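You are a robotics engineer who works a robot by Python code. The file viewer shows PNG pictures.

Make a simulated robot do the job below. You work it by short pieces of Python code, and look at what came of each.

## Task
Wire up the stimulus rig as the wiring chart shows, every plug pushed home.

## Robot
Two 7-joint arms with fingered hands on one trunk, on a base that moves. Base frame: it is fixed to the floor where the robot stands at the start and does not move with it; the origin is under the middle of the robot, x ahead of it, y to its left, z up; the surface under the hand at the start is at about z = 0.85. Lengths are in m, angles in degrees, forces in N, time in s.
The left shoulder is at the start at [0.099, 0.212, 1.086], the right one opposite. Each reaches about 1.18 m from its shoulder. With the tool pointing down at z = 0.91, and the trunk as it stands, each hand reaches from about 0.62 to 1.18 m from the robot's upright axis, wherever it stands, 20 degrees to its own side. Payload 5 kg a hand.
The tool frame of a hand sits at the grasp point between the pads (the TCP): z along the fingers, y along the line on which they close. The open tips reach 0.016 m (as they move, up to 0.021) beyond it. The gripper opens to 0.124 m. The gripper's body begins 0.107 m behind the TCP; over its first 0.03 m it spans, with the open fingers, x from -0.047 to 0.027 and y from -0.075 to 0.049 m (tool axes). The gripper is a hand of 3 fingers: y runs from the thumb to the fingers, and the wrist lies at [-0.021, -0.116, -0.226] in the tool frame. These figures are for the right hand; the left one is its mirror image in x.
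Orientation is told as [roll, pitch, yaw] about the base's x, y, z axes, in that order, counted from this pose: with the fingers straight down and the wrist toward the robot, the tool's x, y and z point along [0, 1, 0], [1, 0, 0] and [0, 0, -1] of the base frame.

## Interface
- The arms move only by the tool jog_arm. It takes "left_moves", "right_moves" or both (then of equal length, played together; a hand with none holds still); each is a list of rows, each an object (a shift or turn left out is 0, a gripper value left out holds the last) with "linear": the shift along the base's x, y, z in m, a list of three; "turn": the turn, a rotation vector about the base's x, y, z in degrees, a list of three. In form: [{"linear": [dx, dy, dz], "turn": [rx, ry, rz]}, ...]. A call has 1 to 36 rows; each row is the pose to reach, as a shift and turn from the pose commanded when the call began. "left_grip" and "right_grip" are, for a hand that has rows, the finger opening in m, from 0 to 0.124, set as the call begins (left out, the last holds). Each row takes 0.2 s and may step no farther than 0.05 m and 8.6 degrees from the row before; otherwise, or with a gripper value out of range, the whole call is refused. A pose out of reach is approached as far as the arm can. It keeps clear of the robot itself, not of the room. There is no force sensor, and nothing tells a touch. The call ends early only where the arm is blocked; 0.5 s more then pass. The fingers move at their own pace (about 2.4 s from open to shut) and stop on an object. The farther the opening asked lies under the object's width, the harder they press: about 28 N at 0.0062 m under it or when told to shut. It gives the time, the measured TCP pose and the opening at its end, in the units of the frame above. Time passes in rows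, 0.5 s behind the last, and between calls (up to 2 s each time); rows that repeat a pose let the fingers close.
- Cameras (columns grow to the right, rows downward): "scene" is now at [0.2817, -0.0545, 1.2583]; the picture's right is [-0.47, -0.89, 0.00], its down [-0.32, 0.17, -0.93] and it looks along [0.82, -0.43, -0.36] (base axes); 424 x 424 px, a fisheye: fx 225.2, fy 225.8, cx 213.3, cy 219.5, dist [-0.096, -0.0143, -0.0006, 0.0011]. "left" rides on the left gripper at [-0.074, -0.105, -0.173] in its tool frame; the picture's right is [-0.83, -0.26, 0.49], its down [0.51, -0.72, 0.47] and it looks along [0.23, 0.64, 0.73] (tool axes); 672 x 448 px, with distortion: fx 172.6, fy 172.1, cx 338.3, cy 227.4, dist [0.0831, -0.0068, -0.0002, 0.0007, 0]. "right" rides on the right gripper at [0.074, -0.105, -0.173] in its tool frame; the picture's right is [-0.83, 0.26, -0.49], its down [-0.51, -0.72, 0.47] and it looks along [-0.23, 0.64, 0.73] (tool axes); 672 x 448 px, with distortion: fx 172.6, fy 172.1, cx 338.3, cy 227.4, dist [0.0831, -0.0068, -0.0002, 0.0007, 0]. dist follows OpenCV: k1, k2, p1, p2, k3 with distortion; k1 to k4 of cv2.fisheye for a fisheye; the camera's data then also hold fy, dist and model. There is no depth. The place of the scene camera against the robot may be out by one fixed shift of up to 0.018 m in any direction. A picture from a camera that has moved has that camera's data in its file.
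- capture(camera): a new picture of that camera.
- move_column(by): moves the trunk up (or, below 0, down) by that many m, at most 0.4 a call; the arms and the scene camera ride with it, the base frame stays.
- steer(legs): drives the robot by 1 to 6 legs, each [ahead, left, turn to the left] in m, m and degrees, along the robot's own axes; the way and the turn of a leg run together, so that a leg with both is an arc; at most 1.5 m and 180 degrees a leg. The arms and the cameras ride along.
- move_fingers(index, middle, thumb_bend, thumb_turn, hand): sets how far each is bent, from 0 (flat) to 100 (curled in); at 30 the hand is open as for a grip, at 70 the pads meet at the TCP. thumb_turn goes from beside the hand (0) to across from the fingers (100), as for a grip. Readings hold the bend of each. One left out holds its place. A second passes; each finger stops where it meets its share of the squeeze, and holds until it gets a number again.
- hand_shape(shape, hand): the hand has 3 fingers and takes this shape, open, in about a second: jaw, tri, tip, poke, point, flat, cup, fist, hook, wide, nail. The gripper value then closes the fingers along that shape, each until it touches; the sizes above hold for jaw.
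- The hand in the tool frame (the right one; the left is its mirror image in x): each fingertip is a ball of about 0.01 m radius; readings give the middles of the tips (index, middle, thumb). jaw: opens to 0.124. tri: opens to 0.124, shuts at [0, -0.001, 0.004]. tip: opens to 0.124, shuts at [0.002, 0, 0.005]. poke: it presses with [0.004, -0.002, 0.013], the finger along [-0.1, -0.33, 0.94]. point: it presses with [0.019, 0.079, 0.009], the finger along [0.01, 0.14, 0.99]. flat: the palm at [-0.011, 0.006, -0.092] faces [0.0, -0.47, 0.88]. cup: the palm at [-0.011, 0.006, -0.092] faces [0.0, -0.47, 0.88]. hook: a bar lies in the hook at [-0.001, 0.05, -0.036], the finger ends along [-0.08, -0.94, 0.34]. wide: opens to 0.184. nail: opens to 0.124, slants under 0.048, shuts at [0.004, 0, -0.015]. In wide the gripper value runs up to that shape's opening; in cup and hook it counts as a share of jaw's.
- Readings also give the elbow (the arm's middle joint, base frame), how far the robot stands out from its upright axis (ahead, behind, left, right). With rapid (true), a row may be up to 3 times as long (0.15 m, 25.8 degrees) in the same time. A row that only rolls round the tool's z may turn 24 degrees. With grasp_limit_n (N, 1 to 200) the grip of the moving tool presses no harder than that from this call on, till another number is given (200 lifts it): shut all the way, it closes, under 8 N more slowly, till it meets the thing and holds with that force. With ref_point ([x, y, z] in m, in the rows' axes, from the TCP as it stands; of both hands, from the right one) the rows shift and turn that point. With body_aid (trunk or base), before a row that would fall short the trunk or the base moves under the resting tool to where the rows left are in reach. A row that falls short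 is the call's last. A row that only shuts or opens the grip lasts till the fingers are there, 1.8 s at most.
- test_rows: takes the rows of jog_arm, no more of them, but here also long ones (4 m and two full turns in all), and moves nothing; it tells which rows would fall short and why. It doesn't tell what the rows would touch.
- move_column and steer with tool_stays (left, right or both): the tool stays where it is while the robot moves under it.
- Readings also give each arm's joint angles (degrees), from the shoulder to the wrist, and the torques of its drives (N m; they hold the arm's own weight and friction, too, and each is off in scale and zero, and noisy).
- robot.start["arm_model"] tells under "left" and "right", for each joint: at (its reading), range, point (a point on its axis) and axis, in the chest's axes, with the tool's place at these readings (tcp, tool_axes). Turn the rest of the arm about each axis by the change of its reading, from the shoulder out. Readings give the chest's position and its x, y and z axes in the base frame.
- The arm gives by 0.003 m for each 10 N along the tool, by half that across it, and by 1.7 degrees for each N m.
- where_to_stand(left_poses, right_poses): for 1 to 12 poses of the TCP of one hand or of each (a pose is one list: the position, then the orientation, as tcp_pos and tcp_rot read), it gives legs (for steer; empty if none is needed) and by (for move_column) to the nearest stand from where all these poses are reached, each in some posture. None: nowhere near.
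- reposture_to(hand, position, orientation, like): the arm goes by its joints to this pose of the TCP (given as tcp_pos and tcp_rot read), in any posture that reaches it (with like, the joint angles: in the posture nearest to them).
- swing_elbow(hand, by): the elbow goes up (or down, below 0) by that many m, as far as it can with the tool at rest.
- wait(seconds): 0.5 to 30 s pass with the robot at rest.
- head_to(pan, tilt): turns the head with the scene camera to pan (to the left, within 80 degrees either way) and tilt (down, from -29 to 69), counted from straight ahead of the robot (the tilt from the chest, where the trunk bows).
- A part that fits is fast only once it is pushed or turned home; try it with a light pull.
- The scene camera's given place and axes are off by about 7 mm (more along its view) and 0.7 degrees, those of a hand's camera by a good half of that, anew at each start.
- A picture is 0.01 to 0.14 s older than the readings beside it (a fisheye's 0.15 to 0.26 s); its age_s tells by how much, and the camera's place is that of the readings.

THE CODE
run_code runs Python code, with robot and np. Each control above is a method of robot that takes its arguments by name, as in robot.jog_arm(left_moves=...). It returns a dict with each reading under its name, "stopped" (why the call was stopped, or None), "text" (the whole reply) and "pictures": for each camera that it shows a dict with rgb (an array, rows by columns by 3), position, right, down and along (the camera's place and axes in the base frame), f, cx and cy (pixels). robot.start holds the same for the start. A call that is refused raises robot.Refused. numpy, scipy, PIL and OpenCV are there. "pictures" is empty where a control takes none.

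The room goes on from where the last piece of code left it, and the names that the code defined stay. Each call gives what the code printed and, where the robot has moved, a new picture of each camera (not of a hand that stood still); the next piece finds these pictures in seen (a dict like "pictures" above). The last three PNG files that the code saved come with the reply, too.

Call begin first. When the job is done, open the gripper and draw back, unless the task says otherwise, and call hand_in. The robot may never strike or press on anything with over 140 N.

Request:
begin()

```text
The code runs in /workdir/runs/start0.
clock: 0.0
left_tcp_pos: [0.83, -0.0728, 1.1078]
left_tcp_rot: [0.0, 0.0, 0.1]
left_grip_width: 0.1236
left_shape: jaw
left_bend: [30.0, 30.0, 30.0, 97.0]
left_fingertips: [[-0.0085, 0.0711, 0.004], [0.0158, 0.0708, 0.0051], [0.0003, -0.0721, 0.0022]]
left_joint angles: [115.8, 6.0, -42.2, 88.0, 34.4, -115.2, 47.2]
left_joint torques: [49.93, -2.72, 12.09, 2.66, -1.36, 0.81, 0.04]
left_elbow: [0.5747, 0.2386, 1.0259]
right_tcp_pos: [0.4124, -0.5572, 1.1369]
right_tcp_rot: [0.0, 0.0, -0.1]
right_grip_width: 0.1234
right_shape: jaw
right_bend: [30.0, 30.0, 30.0, 97.0]
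right_fingertips: [[0.0084, 0.0711, 0.0043], [-0.0162, 0.0726, 0.0048], [-0.0006, -0.0723, 0.0026]]
right_joint angles: [9.1, 74.6, 83.3, 123.4, 94.6, -109.0, 19.2]
right_joint torques: [7.15, 27.99, 13.52, -2.53, -0.85, 1.22, 0.16]
right_elbow: [0.0607, -0.683, 1.0001]
trunk travel left (down, up): [-0.275, 0.288]
robot x, y, heading: [-0.0022, -0.0022, -0.1]
stands out: [0.925, 0.297, 0.323, 0.757]
chest position: [0.0835, -0.0002, 1.0992]
chest axes: [[0.8074, 0.0, -0.59], [0.0, 1.0, 0.0], [0.59, 0.0, 0.8074]]
head pan, tilt: [-27.7, 21.4]
at 0 s; pictures: scene, right, left
```

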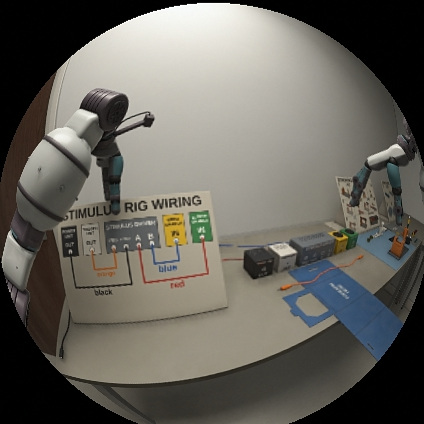

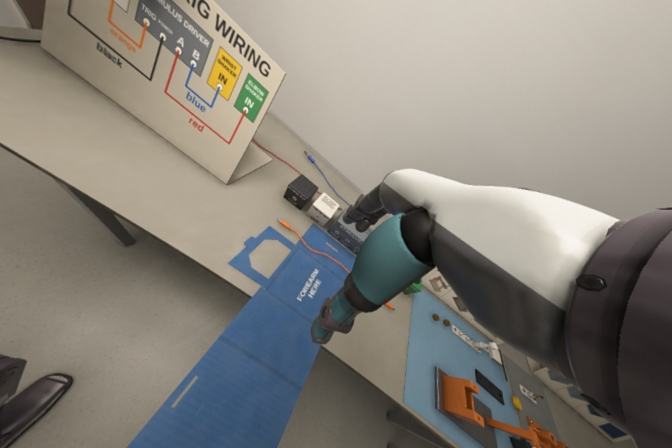

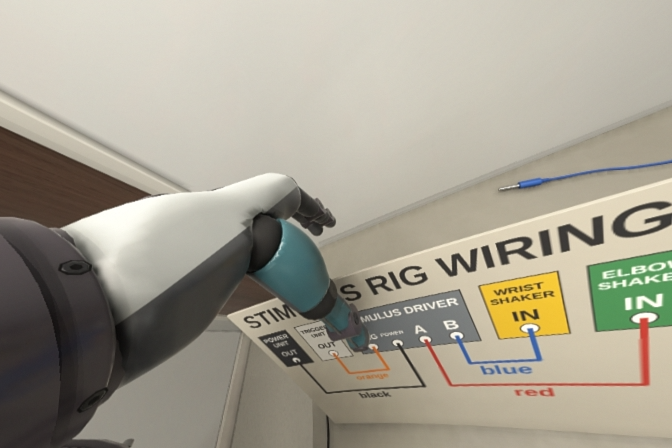

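```python
import json
s=robot.start
for k,v in s.items():
    if k not in('pictures','text'): print(k, v)
for k,p in s['pictures'].items():
    print(k,{a:b for a,b in p.items() if a!='rgb'})
from PIL import Image
import cv2, os
print(os.getcwd(), os.listdir('.'))
def save(name,rgb,scale=2,crop=None):
    im=Image.fromarray(rgb)
    if crop: im=im.crop(crop)
    im=im.resize((int(im.width*scale),int(im.height*scale)),Image.BICUBIC)
    im.save(name)
save('a.png',s['pictures']['scene']['rgb'],3)
save('b.png',s['pictures']['right']['rgb'],2)
```

```text
stopped None
clock 0.0
left_tcp_pos [0.83, -0.0728, 1.1078]
left_tcp_rot [0.0, 0.0, 0.1]
left_grip_width 0.1236
left_shape jaw
left_bend [30.0, 30.0, 30.0, 97.0]
left_fingertips [[-0.0085, 0.0711, 0.004], [0.0158, 0.0708, 0.0051], [0.0003, -0.0721, 0.0022]]
left_joint angles [115.8, 6.0, -42.2, 88.0, 34.4, -115.2, 47.2]
left_joint torques [49.93, -2.72, 12.09, 2.66, -1.36, 0.81, 0.04]
left_elbow [0.5747, 0.2386, 1.0259]
right_tcp_pos [0.4124, -0.5572, 1.1369]
right_tcp_rot [0.0, 0.0, -0.1]
right_grip_width 0.1234
right_shape jaw
right_bend [30.0, 30.0, 30.0, 97.0]
right_fingertips [[0.0084, 0.0711, 0.0043], [-0.0162, 0.0726, 0.0048], [-0.0006, -0.0723, 0.0026]]
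right_joint angles [9.1, 74.6, 83.3, 123.4, 94.6, -109.0, 19.2]
right_joint torques [7.15, 27.99, 13.52, -2.53, -0.85, 1.22, 0.16]
right_elbow [0.0607, -0.683, 1.0001]
trunk travel left (down, up) [-0.275, 0.288]
robot x, y, heading [-0.0022, -0.0022, -0.1]
stands out [0.925, 0.297, 0.323, 0.757]
chest position [0.0835, -0.0002, 1.0992]
chest axes [[0.8074, 0.0, -0.59], [0.0, 1.0, 0.0], [0.59, 0.0, 0.8074]]
head pan, tilt [-27.7, 21.4]
arm_model {'left': {'at': [115.76, 5.97, -42.16, 88.01, 34.37, -115.17, 47.17], 'range': [[-66.0, 170.0], [-23.0, 147.0], [-147.0, 147.0], [2.0, 144.0], [-164.0, 164.0], [-115.0, 115.0], [-172.0, 172.0]], 'point': [[0.02, 0.1279, 0.0], [0.02, 0.2117, 0.0], [0.1485, 0.2266, 0.062], [0.4392, 0.2375, 0.2319], [0.4394, 0.1483, 0.3472], [0.371, -0.0509, 0.5612], [0.4236, -0.0509, 0.5452]], 'axis': [[0.0, -1.0, 0.0], [-0.4347, 0.0, 0.9006], [-0.8957, -0.104, -0.4323], [0.3612, -0.7373, -0.571], [0.228, 0.6635, -0.7126], [-0.2124, -0.6803, -0.7015], [-0.957, -0.0004, 0.2902]], 'slides': [False, False, False, False, False, False, False], 'tcp': [0.5975, -0.0722, 0.4473], 'tool_axes': [[-0.0006, 1.0, -0.0004], [0.8077, 0.0008, 0.5896], [0.5896, 0.0, -0.8077]]}, 'right': {'at': [9.11, 74.62, 83.29, 123.37, 94.6, -109.02, 19.16], 'range': [[-66.0, 170.0], [-23.0, 147.0], [-147.0, 147.0], [2.0, 144.0], [-164.0, 164.0], [-115.0, 115.0], [-172.0, 172.0]], 'point': [[0.02, -0.128, 0.0], [0.02, -0.2117, 0.0], [0.026, -0.3501, -0.0376], [0.0388, -0.6825, -0.0907], [0.0318, -0.6727, 0.0546], [0.0158, -0.5795, 0.3396], [0.0684, -0.5795, 0.3237]], 'axis': [[0.0, -1.0, 0.0], [-0.9874, 0.0, -0.1584], [0.042, -0.9642, -0.2619], [-0.9985, -0.031, -0.046], [-0.0534, 0.3104, 0.9491], [0.0952, -0.9445, 0.3143], [0.9571, 0.0001, -0.2896]], 'slides': [False, False, False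, False, False, False, False], 'tcp': [0.2423, -0.5581, 0.2259], 'tool_axes': [[-0.0001, 1.0, -0.0001], [0.8073, 0.0001, 0.5901], [0.5901, 0.0, -0.8073]]}}
scene {'position': array([ 0.2817, -0.0545,  1.2583]), 'right': array([-0.4651, -0.8852,  0.    ]), 'down': array([-0.3225,  0.1694, -0.9313]), 'along': array([ 0.8244, -0.4332, -0.3642]), 'f': 225.2, 'cx': 213.3, 'cy': 219.5, 'fy': 225.8, 'dist': array([-0.096 , -0.0143, -0.0006,  0.0011]), 'model': 'fisheye', 'age_s': 0.17}
right {'position': array([ 0.3066, -0.4836,  1.3089]), 'right': array([ 0.261 , -0.8298,  0.4934]), 'down': array([-0.7217, -0.5071, -0.4711]), 'along': array([ 0.6411, -0.2331, -0.7313]), 'f': 172.6, 'cx': 338.3, 'cy': 227.4, 'fy': 172.1, 'dist': array([ 0.0831, -0.0068, -0.0002,  0.0007,  0.    ]), 'model': 'radial', 'age_s': 0.095}
left {'position': array([ 0.7242, -0.1454,  1.2805]), 'right': array([-0.2617, -0.8295, -0.4934]), 'down': array([-0.7205,  0.508 , -0.4719]), 'along': array([ 0.6421,  0.2319, -0.7307]), 'f': 172.6, 'cx': 338.3, 'cy': 227.4, 'fy': 172.1, 'dist': array([ 0.0831, -0.0068, -0.0002,  0.0007,  0.    ]), 'model': 'radial', 'age_s': 0.095}
/workdir/runs/start0 ['now.json', '.link', '.new', '.mark', '.shown', 'printed.txt', 'pics']
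at 0 s; pictures: a.png, b.png
```

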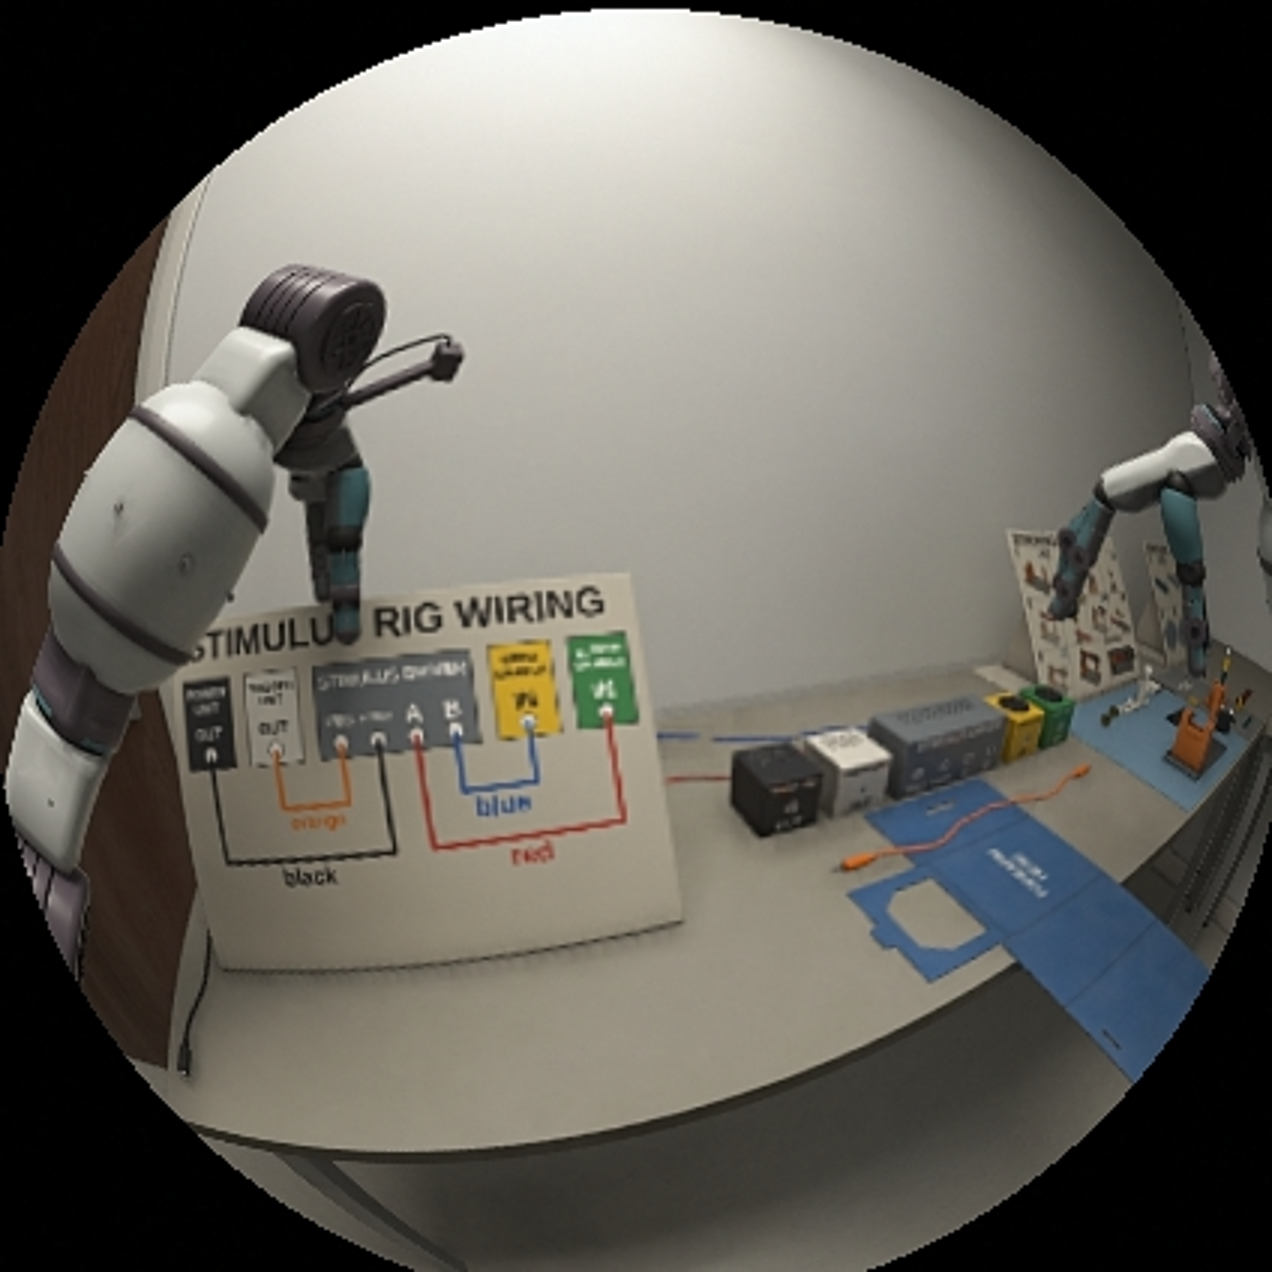

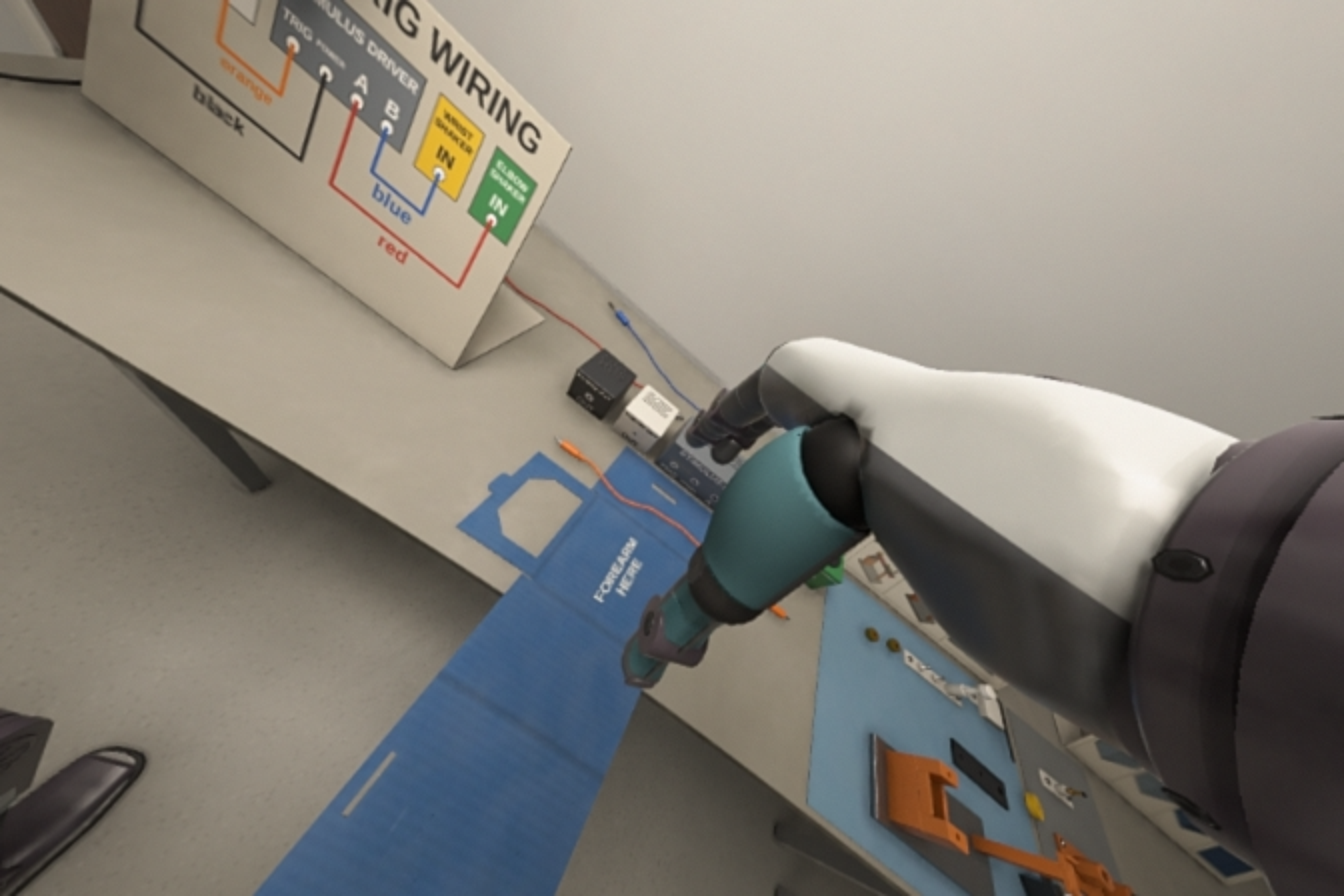

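```python
from scipy.spatial.transform import Rotation as Rot
def Kmat(p): return np.array([[p['f'],0,p['cx']],[0,p.get('fy',p['f']),p['cy']],[0,0,1.]])
def camR(p): return np.array([p['right'],p['down'],p['along']]).T
def ray(p,u,v):
    pts=np.array([[[u,v]]],float)
    if p['model']=='fisheye':
        x=(u-p['cx'])/p['f']; y=(v-p['cy'])/p['fy']; rd=np.hypot(x,y); k=p['dist']
        th=rd
        for _ in range(30):
            f=th*(1+k[0]*th**2+k[1]*th**4+k[2]*th**6+k[3]*th**8)-rd
            df=1+3*k[0]*th**2+5*k[1]*th**4+7*k[2]*th**6+9*k[3]*th**8
            th-=f/df
        d=np.array([np.sin(th)*x/max(rd,1e-9),np.sin(th)*y/max(rd,1e-9),np.cos(th)])
    else:
        q=cv2.undistortPointsIter(pts,Kmat(p),np.array(p['dist']),None,None,(3,100,1e-9))[0,0]
        d=np.array([q[0],q[1],1]); d/=np.linalg.norm(d)
    return camR(p)@d
def proj(p,X):
    X=np.atleast_2d(np.array(X,float))
    c=(X-p['position'])@camR(p)
    if p['model']=='fisheye':
        r=np.hypot(c[:,0],c[:,1]); th=np.arctan2(r,c[:,2]); k=p['dist']
        rd=th*(1+k[0]*th**2+k[1]*th**4+k[2]*th**6+k[3]*th**8)
        r=np.maximum(r,1e-9)
        return np.stack([p['cx']+p['f']*rd*c[:,0]/r,p['cy']+p['fy']*rd*c[:,1]/r],1)
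    z=np.maximum(c[:,2],1e-6)
    x=c[:,0]/z;y=c[:,1]/z;r2=x*x+y*y;k1,k2,p1,p2,k3=p['dist']
    s=1+k1*r2+k2*r2**2+k3*r2**3
    xd=x*s+2*p1*x*y+p2*(r2+2*x*x); yd=y*s+p1*(r2+2*y*y)+2*p2*x*y
    o=np.stack([p['cx']+p['f']*xd,p['cy']+p['fy']*yd],1)
    o[(c[:,2]<=0.01)|(r2>7.5)]=-1e4
    return o
def onz(p,u,v,z=0.85):
    d=ray(p,u,v); t=(z-p['position'][2])/d[2]; return p['position']+t*d
def tri(obs):
    A=np.zeros((3,3));b=np.zeros(3)
    for p,u,v in obs:
        d=ray(p,u,v);M=np.eye(3)-np.outer(d,d);A+=M;b+=M@p['position']
    X=np.linalg.solve(A,b)
    return X,[np.round(proj(p,X)[0]-[u,v],1) for p,u,v in obs]
def ortho(p,x0,x1,y0,y1,z=0.85,res=0.001,grid=0.1):
    # picture: up = +x, left = +y
    xs=np.arange(x1,x0,-res); ys=np.arange(y1,y0,-res)
    X,Y=np.meshgrid(xs,ys,indexing='ij')
    uv=proj(p,np.stack([X.ravel(),Y.ravel(),np.full(X.size,z)],1)).astype(np.float32)
    im=cv2.remap(p['rgb'],uv[:,0].reshape(X.shape),uv[:,1].reshape(X.shape),cv2.INTER_CUBIC)
    im=np.ascontiguousarray(im)
    if grid:
        for x in np.arange(np.ceil(x0/grid)*grid,x1,grid):
            r=int(round((x1-x)/res)); cv2.line(im,(0,r),(12,r),(255,255,0),1); cv2.putText(im,'%.2f'%x,(14,r+4),0,0.4,(255,255,0),1)
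            for y in np.arange(np.ceil(y0/grid)*grid,y1,grid):
                c=int(round((y1-y)/res)); cv2.drawMarker(im,(c,r),(255,255,0),cv2.MARKER_CROSS,5,1)
        for y in np.arange(np.ceil(y0/grid)*grid,y1,grid):
            c=int(round((y1-y)/res)); cv2.putText(im,'%.2f'%y,(c-15,12),0,0.4,(255,255,0),1)
    return im
np.set_printoptions(precision=4,suppress=True,linewidth=150)
P0=s['pictures']
Image.fromarray(ortho(P0['scene'],0.1,1.3,-1.4,0.4,res=0.0015)).save('a.png')
Image.fromarray(ortho(P0['right'],0.1,1.3,-1.4,0.4,res=0.0015)).save('b.png')
Image.fromarray(ortho(P0['left'],0.1,1.3,-1.4,0.4,res=0.0015)).save('c.png')
print(tri([(P0['scene'],682/3,921/3),(P0['right'],456/2,368/2)]))
print(tri([(P0['scene'],630/3,573/3),(P0['right'],572/2,148/2)]))
print(tri([(P0['scene'],834/3,871/3),(P0['right'],556/2,437/2)]))
print(tri([(P0['scene'],931/3,982/3),(P0['right'],457/2,526/2)]))
```

```text
(array([ 0.6353, -0.2824,  0.8513]), [array([0.5, 0.8]), array([ 0.4, -0.8])])
(array([ 0.7832, -0.3087,  1.116 ]), [array([0.1, 0.3]), array([ 0.1, -0.5])])
(array([ 0.6163, -0.4414,  0.8521]), [array([0.6, 0.9]), array([ 0.5, -1. ])])
(array([ 0.447 , -0.4114,  0.8516]), [array([1. , 1.1]), array([ 1.1, -1.9])])
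at 0 s; pictures: a.png, b.png, c.png
```

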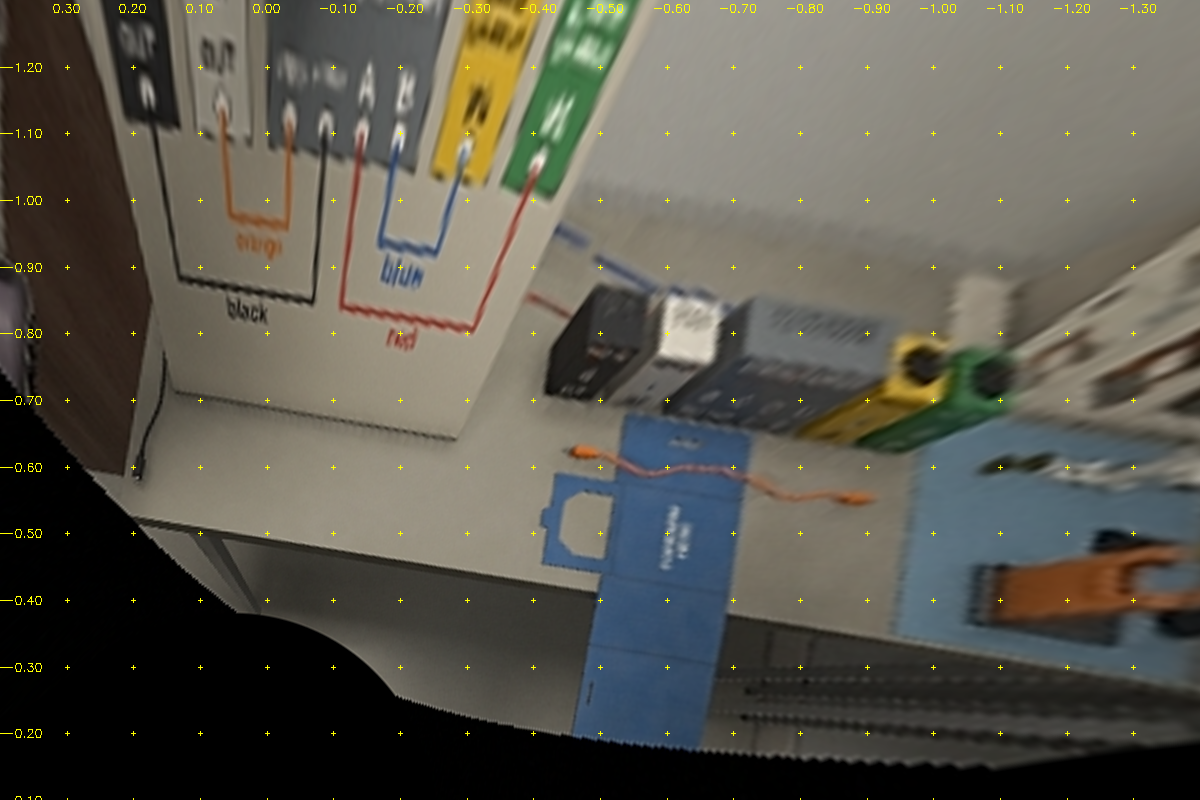

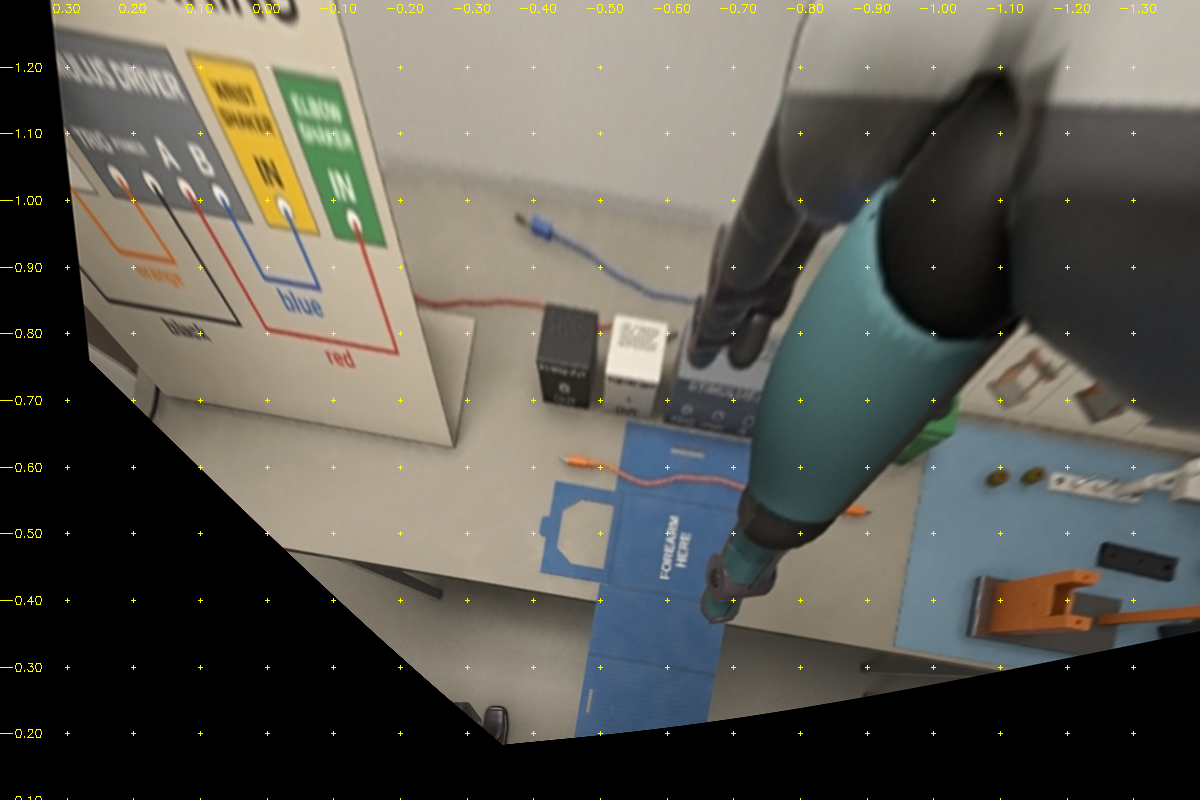

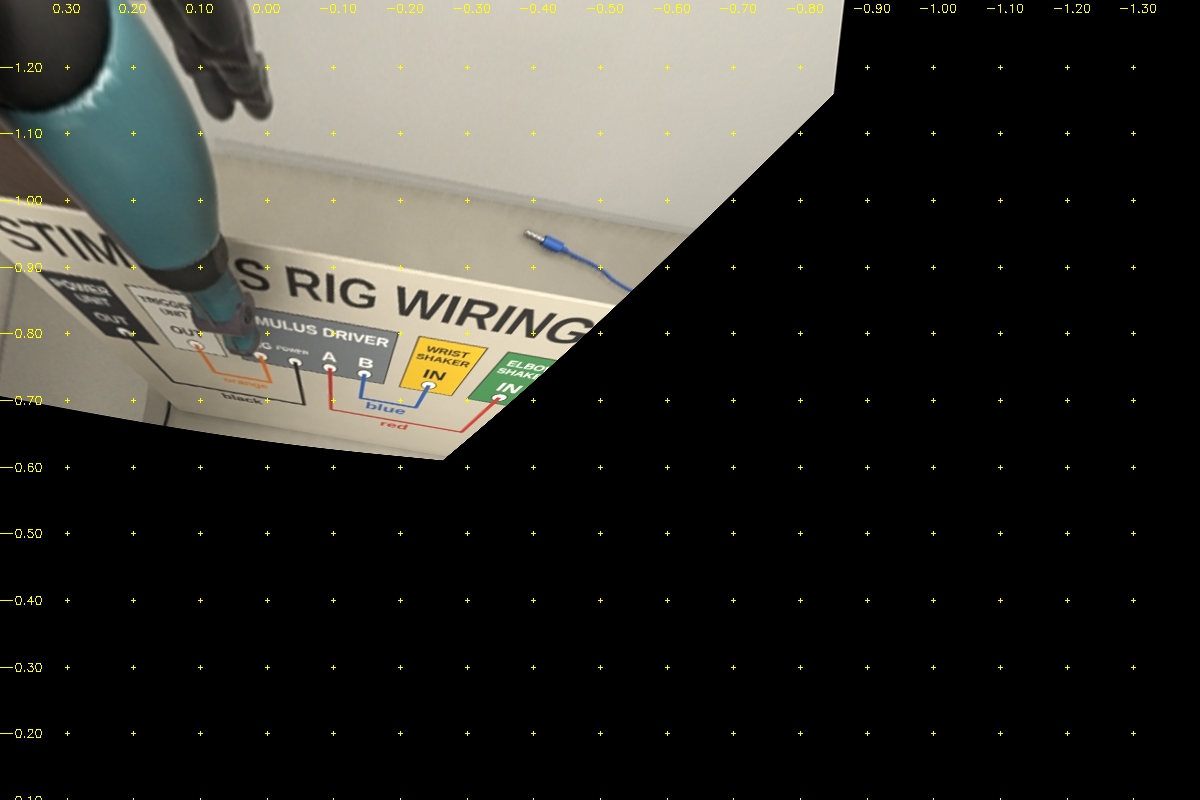

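```python
R0=np.array([[0,1,0],[1,0,0],[0,0,-1.]]).T
def rpy2R(r): return Rot.from_euler('xyz',r,degrees=True).as_matrix()@R0
def R2rpy(R): return Rot.from_matrix(R@R0.T).as_euler('xyz',degrees=True)
last=dict(s)
def upd(r):
    global last
    last={**last,**r}
    if r.get('stopped'): print('STOPPED:',r['stopped'])
    return r
r=upd(robot.jog_arm(left_moves=[{'linear':[0,0,0.02*i]} for i in range(1,6)]))
print(r['text'])
r=upd(robot.head_to(pan=10,tilt=30))
print(r['text'])
PA=r['pictures']
save('a.png',PA['scene']['rgb'],3)
```

```text
clock: 1.7
left_tcp_pos: [0.8279, -0.0714, 1.2019]
left_tcp_rot: [0.1, 0.3, 0.1]
left_grip_width: 0.1236
left_shape: jaw
left_bend: [30.0, 30.0, 30.0, 97.0]
left_fingertips: [[-0.0085, 0.0711, 0.004], [0.0158, 0.0708, 0.0051], [0.0003, -0.0721, 0.0022]]
left_joint angles: [132.6, 10.5, -54.1, 80.0, 53.1, -109.9, 53.2]
left_joint torques: [57.88, -2.07, 18.04, 0.03, -1.54, 0.98, 0.01]
left_elbow: [0.5671, 0.2737, 1.1599]
right_tcp_pos: [0.4115, -0.5576, 1.1355]
right_tcp_rot: [0.0, 0.1, -0.1]
right_grip_width: 0.1238
right_shape: jaw
right_bend: [30.0, 30.0, 30.0, 97.0]
right_fingertips: [[0.0084, 0.0711, 0.0043], [-0.0162, 0.0726, 0.0048], [-0.0006, -0.0723, 0.0026]]
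right_joint angles: [9.0, 74.5, 83.2, 123.4, 94.6, -109.0, 19.1]
right_joint torques: [7.09, 30.69, 13.94, -2.31, -0.92, 1.61, 0.26]
right_elbow: [0.0627, -0.6831, 1.0029]
left joints allow a turn about the tool's z of: [120.0, -90.0]
trunk travel left (down, up): [-0.275, 0.288]
robot x, y, heading: [-0.0023, -0.0021, -0.1]
stands out: [0.924, 0.298, 0.363, 0.756]
chest position: [0.0828, 0.0007, 1.0967]
chest axes: [[0.8072, -0.0001, -0.5902], [-0.0001, 1.0, -0.0003], [0.5902, 0.0003, 0.8072]]
head pan, tilt: [-27.7, 21.3]
clock: 3.1
left_tcp_pos: [0.8278, -0.0721, 1.2063]
left_tcp_rot: [0.0, 0.0, 0.0]
left_grip_width: 0.1236
left_shape: jaw
left_bend: [30.0, 30.0, 30.0, 97.0]
left_fingertips: [[-0.0085, 0.0711, 0.004], [0.0158, 0.0708, 0.0051], [0.0003, -0.0721, 0.0022]]
left_joint angles: [132.7, 10.4, -54.0, 80.0, 53.0, -109.9, 53.1]
left_joint torques: [49.92, -0.49, 15.09, -0.46, -1.34, 0.61, 0.12]
left_elbow: [0.5697, 0.269, 1.1629]
right_tcp_pos: [0.4117, -0.5586, 1.1384]
right_tcp_rot: [0.0, 0.0, -0.1]
right_grip_width: 0.1238
right_shape: jaw
right_bend: [30.0, 30.0, 30.0, 97.0]
right_fingertips: [[0.0084, 0.0711, 0.0043], [-0.0162, 0.0726, 0.0048], [-0.0006, -0.0723, 0.0026]]
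right_joint angles: [9.1, 74.6, 83.3, 123.4, 94.6, -109.0, 19.2]
right_joint torques: [7.07, 28.36, 13.73, -2.77, -0.67, 1.29, 0.16]
right_elbow: [0.0585, -0.6817, 1.0003]
trunk travel left (down, up): [-0.275, 0.288]
robot x, y, heading: [-0.0022, -0.0022, -0.1]
stands out: [0.924, 0.297, 0.362, 0.757]
chest position: [0.0827, -0.0001, 1.0987]
chest axes: [[0.8074, 0.0, -0.5901], [0.0, 1.0, 0.0], [0.5901, 0.0, 0.8074]]
head pan, tilt: [9.9, 30.0]
Traceback (most recent call last):
  File "code3", line 16, in <module>
    save('a.png',PA['scene']['rgb'],3)
                 ~~^^^^^^^^^
KeyError: 'scene'
at 3 s; pictures: scene, left
```

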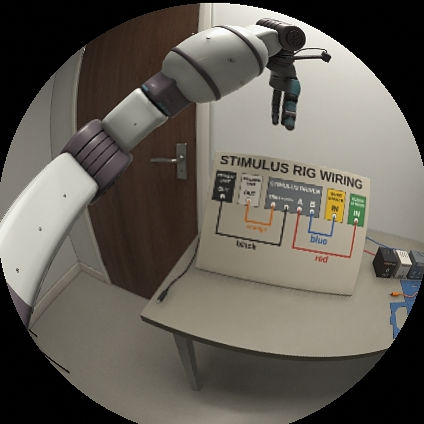

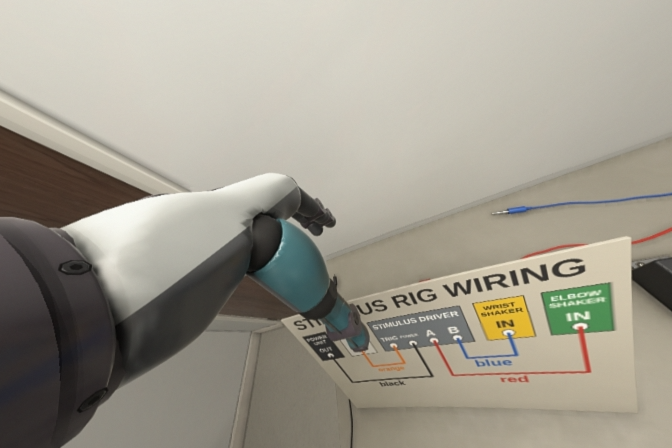

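```python
def cap(c):
    r=robot.capture(camera=c); return r['pictures'][c]
PA=cap('scene')
upd(robot.head_to(pan=-50,tilt=50)); PB=cap('scene')
upd(robot.head_to(pan=-80,tilt=25)); PC=cap('scene')
save('a.png',PA['rgb'],2.5);save('b.png',PB['rgb'],2.5);save('c.png',PC['rgb'],2.5)
print(PB['position'],PC['position'])
```

```text
[ 0.2382 -0.0718  1.2042] [ 0.1981 -0.114   1.2506]
at 6 s; pictures: scene, a.png, b.png, c.png
```

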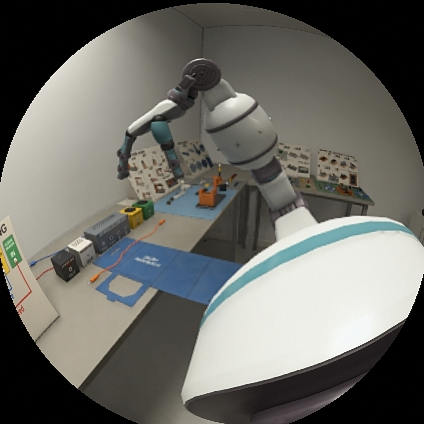

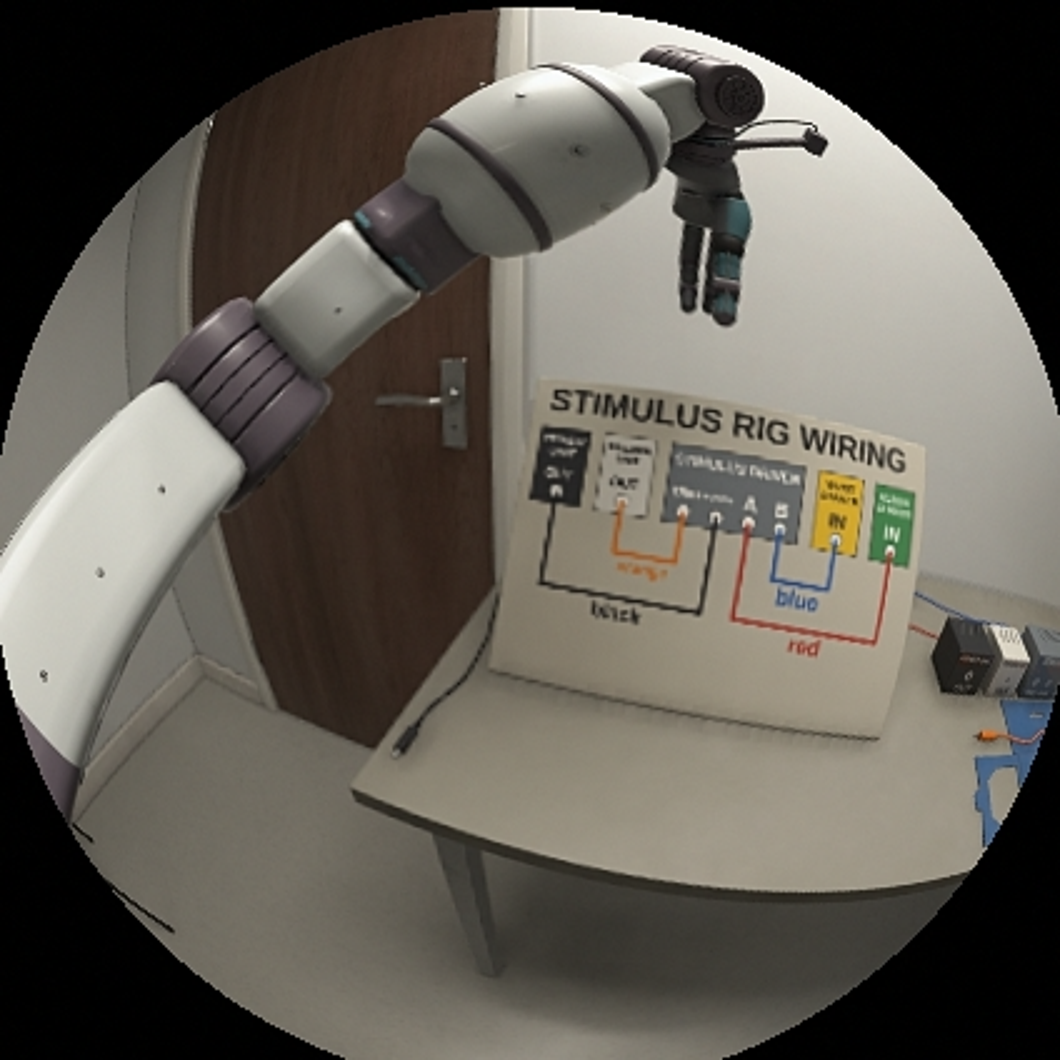

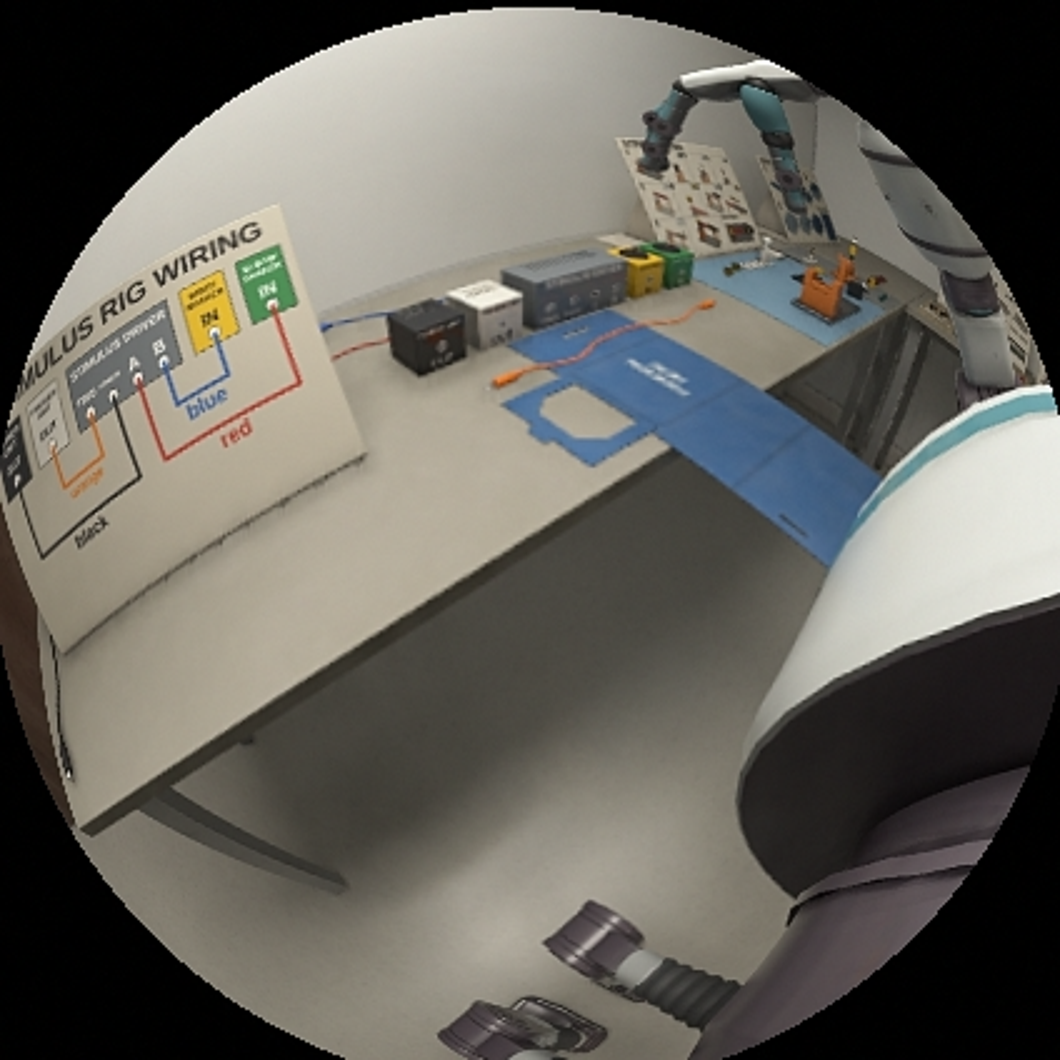

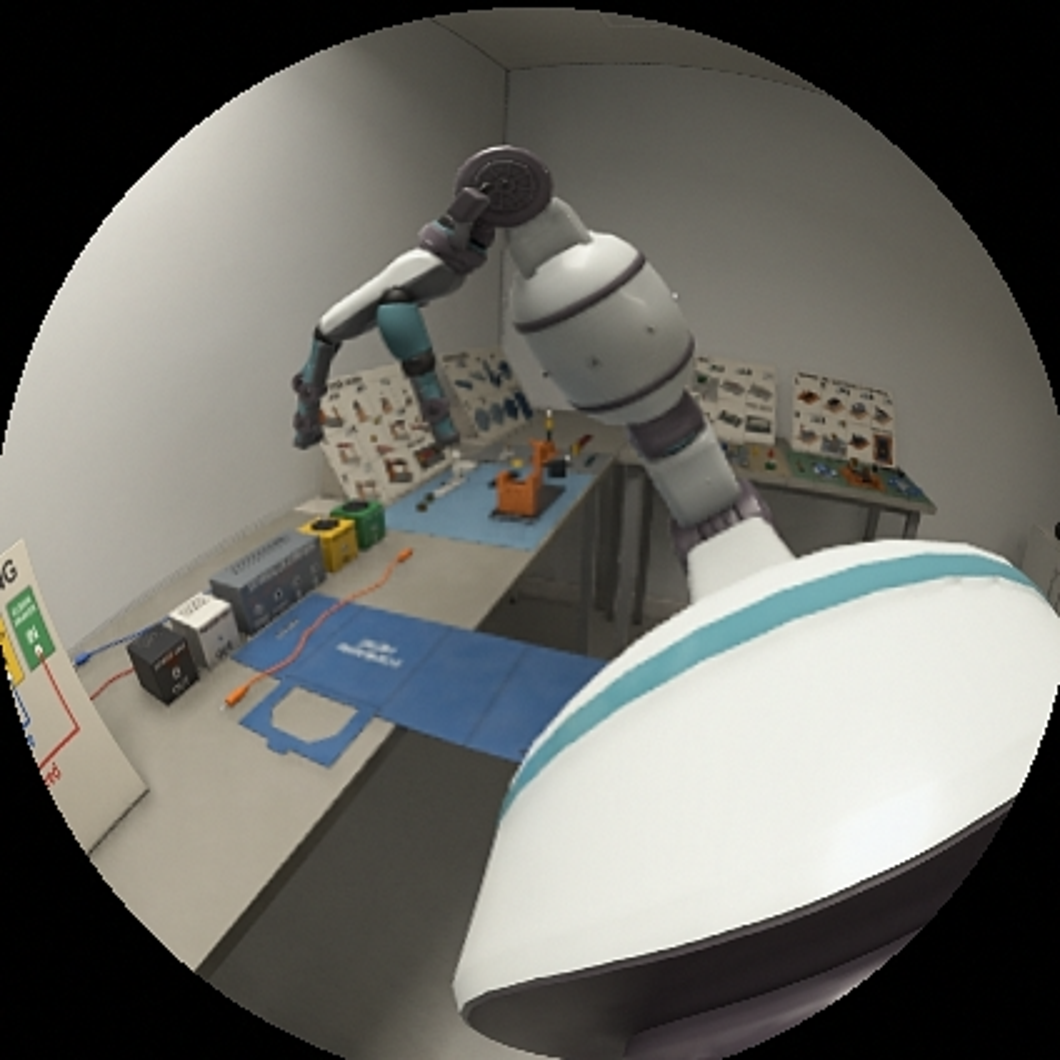

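```python
PR=cap('right')
Image.fromarray(ortho(PR,-0.2,1.1,-1.2,0.4,res=0.002)).save('a.png')
Image.fromarray(ortho(PA,0.2,1.2,-0.6,0.6,res=0.0015)).save('b.png')
print(robot.test_rows(right_moves=[{'linear':[0.15,0,0]}]))
print(robot.test_rows(left_moves=[{'linear':[-0.05,-0.25,0.05],'turn':[0,0,0]}]))
```

```text
{'stopped': None, 'text': 'every row is in reach\nright fingertips at the last pose, as now bent (base frame): [[0.633, -0.549, 1.134], [0.634, -0.574, 1.133], [0.49, -0.558, 1.136]]', 'every row is in reach': '', 'right fingertips at the last pose, as now bent (base frame)': [[0.633, -0.549, 1.134], [0.634, -0.574, 1.133], [0.49, -0.558, 1.136]], 'pictures': {}}
{'stopped': None, 'text': 'every row is in reach\nleft fingertips at the last pose, as now bent (base frame): [[0.85, -0.331, 1.253], [0.85, -0.306, 1.252], [0.707, -0.322, 1.255]]', 'every row is in reach': '', 'left fingertips at the last pose, as now bent (base frame)': [[0.85, -0.331, 1.253], [0.85, -0.306, 1.252], [0.707, -0.322, 1.255]], 'pictures': {}}
at 6 s; pictures: scene, a.png, b.png
```

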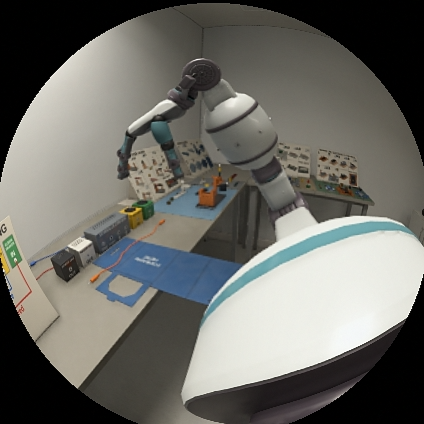

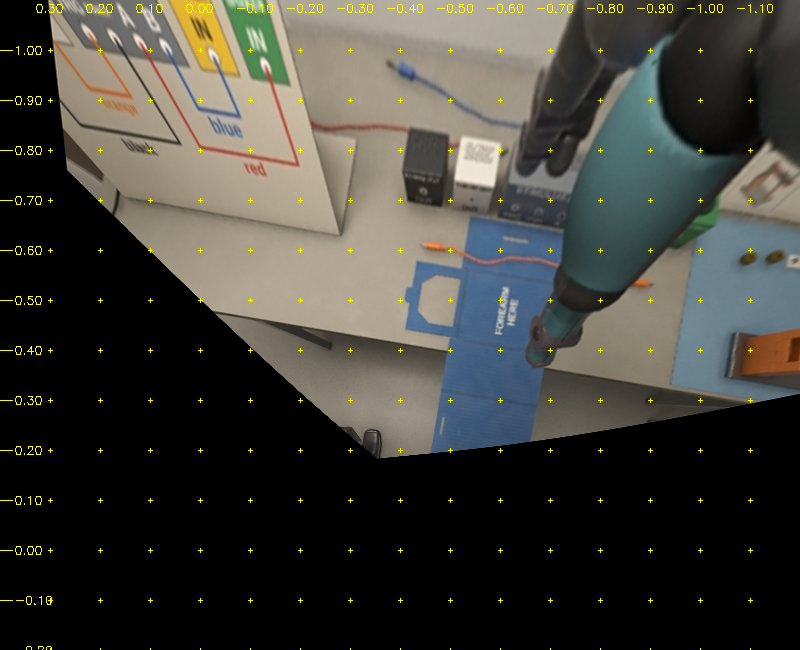

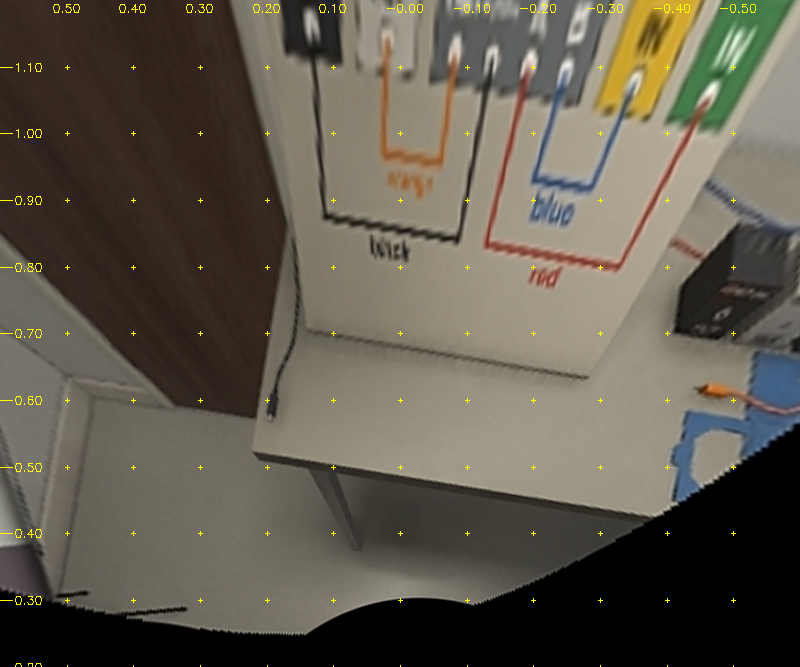

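```python
import time
AM=s['arm_model']
def pose(h,r=None):
    r=r or last
    return np.array(r[h+'_tcp_pos'],float), rpy2R(r[h+'_tcp_rot'])
def fk(h,q,chest=None):
    m=AM[h]; R=np.eye(3); t=np.zeros(3); pts=[]; axs=[]
    for i in range(7):
        a=np.array(m['axis'][i]); a=a/np.linalg.norm(a); p=np.array(m['point'][i])
        pts.append(R@p+t); axs.append(R@a)
        Ri=Rot.from_rotvec(a*np.radians(q[i]-m['at'][i])).as_matrix()
        t=R@(p-Ri@p)+t; R=R@Ri
    cp,cR=chest or (np.array(last['chest position']),np.array(last['chest axes']).T)
    tcp=cp+cR@(R@np.array(m['tcp'])+t); TR=cR@R@np.array(m['tool_axes']).T
    return tcp,TR,np.array([cp+cR@p for p in pts]),np.array([cR@a for a in axs])
def brief(r=None):
    r=r or last
    print('t',r['clock'],'base',r['robot x, y, heading'],'chest',r['chest position'],'bow %.1f'%np.degrees(np.arcsin(r['chest axes'][2][0])),'trunk',r['trunk travel left (down, up)'],'out',r['stands out'])
    for h in('left','right'):
        print(' ',h,r[h+'_tcp_pos'],r[h+'_tcp_rot'],'w',r[h+'_grip_width'],r[h+'_shape'],'q',r[h+'_joint angles'],'el',r[h+'_elbow'])
def settle(t=0.6): return upd(robot.wait(seconds=t))
def mkrows(p0,Ra,wps,lin=0.03,ang=6):
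    rows=[];pp,RR=p0,Ra
    for p,R in wps:
        p=np.array(p,float)
        rv=Rot.from_matrix(R@RR.T).as_rotvec()
        n=max(1,int(np.ceil(max(np.linalg.norm(p-pp)/lin,np.degrees(np.linalg.norm(rv))/ang))))
        for i in range(1,n+1):
            a=i/n; Ri=Rot.from_rotvec(rv*a).as_matrix()@RR
            rows.append((pp+(p-pp)*a,Ri))
        pp,RR=p,R
    return rows
def rel(rows,p0,Ra):
    return [{'linear':[float(x) for x in p-p0],'turn':[float(x) for x in Rot.from_matrix(R@Ra.T).as_rotvec(degrees=True)]} for p,R in rows]
def go(h,*wps,lin=0.03,ang=6,st=0.6,**kw):
    p0,Ra=pose(h)
    wps=[(w[0] if w[0] is not None else p0, (Ra if w[1] is None else (rpy2R(w[1]) if np.ndim(w[1])==1 else w[1]))) for w in wps]
    rows=mkrows(p0,Ra,wps,lin,ang)
    while rows:
        ch,rows=rows[:36],rows[36:]
        r=upd(robot.jog_arm(**{h+'_moves':rel(ch,p0,Ra)},**kw))
        p0,Ra=ch[-1]
        extra=[l for l in r['text'].split('\n') if ('short' in l or 'block' in l or 'reach' in l)]
        if extra: print(extra)
        if r['stopped'] or extra: break
    if st: settle(st)
    p,R=pose(h)
    e=wps[-1][0]-p; er=Rot.from_matrix(wps[-1][1]@R.T).as_rotvec(degrees=True)
    if np.linalg.norm(e)>0.002 or np.linalg.norm(er)>1: print('  resid',h,e,er)
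    return r
def test(h,*wps):
    p0,Ra=pose(h)
    wps=[(np.array(w[0]) if w[0] is not None else p0, (Ra if w[1] is None else (rpy2R(w[1]) if np.ndim(w[1])==1 else w[1]))) for w in wps]
    r=robot.test_rows(**{h+'_moves':rel(wps,p0,Ra)}); print(r['text']); return r
r=upd(robot.move_column(by=0.15)); settle(); brief()
for h in('left','right'):
    t,R,pts,_=fk(h,last[h+'_joint angles']); print(t,R2rpy(R)); print(pts)
upd(robot.head_to(pan=-35,tilt=35))
PD=cap('scene'); save('a.png',PD['rgb'],3)
PR=cap('right');PL=cap('left')
Image.fromarray(ortho(PR,-0.2,1.1,-1.2,0.4,res=0.002)).save('b.png')
```

```text
t 9.2 base [-0.0022, -0.0022, -0.1] chest [0.0556, 0.0003, 1.2397] bow 27.9 trunk [-0.425, 0.138] out [0.925, 0.262, 0.295, 0.761]
  left [0.8297, -0.0721, 1.3552] [0.0, -0.1, 0.0] w 0.1236 jaw q [118.0, 2.1, -39.2, 74.6, 35.3, -115.2, 41.5] el [0.5525, 0.2066, 1.2585]
  right [0.4109, -0.5586, 1.2874] [0.1, 0.0, -0.1] w 0.1238 jaw q [26.6, 74.8, 60.0, 121.3, 90.3, -113.8, 19.7] el [0.0916, -0.682, 1.1326]
[ 0.8285 -0.0718  1.356 ] [-0.0072  0.0944  0.0319]
[[ 0.0733  0.1282  1.2304]
 [ 0.0733  0.212   1.2304]
 [ 0.2166  0.2172  1.2306]
 [ 0.5522  0.2069  1.259 ]
 [ 0.627   0.1295  1.3573]
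 [ 0.7131 -0.0504  1.5817]
 [ 0.7461 -0.0504  1.5377]]
[ 0.4112 -0.5578  1.2872] [ 0.0628  0.0895 -0.0344]
[[ 0.0733 -0.1277  1.2303]
 [ 0.0733 -0.2114  1.2303]
 [ 0.0724 -0.3499  1.1927]
 [ 0.089  -0.6813  1.1344]
 [ 0.1616 -0.6716  1.2605]
 [ 0.2958 -0.5794  1.5128]
 [ 0.3288 -0.5794  1.4689]]
at 11 s; pictures: scene, right, left, a.png, b.png
```

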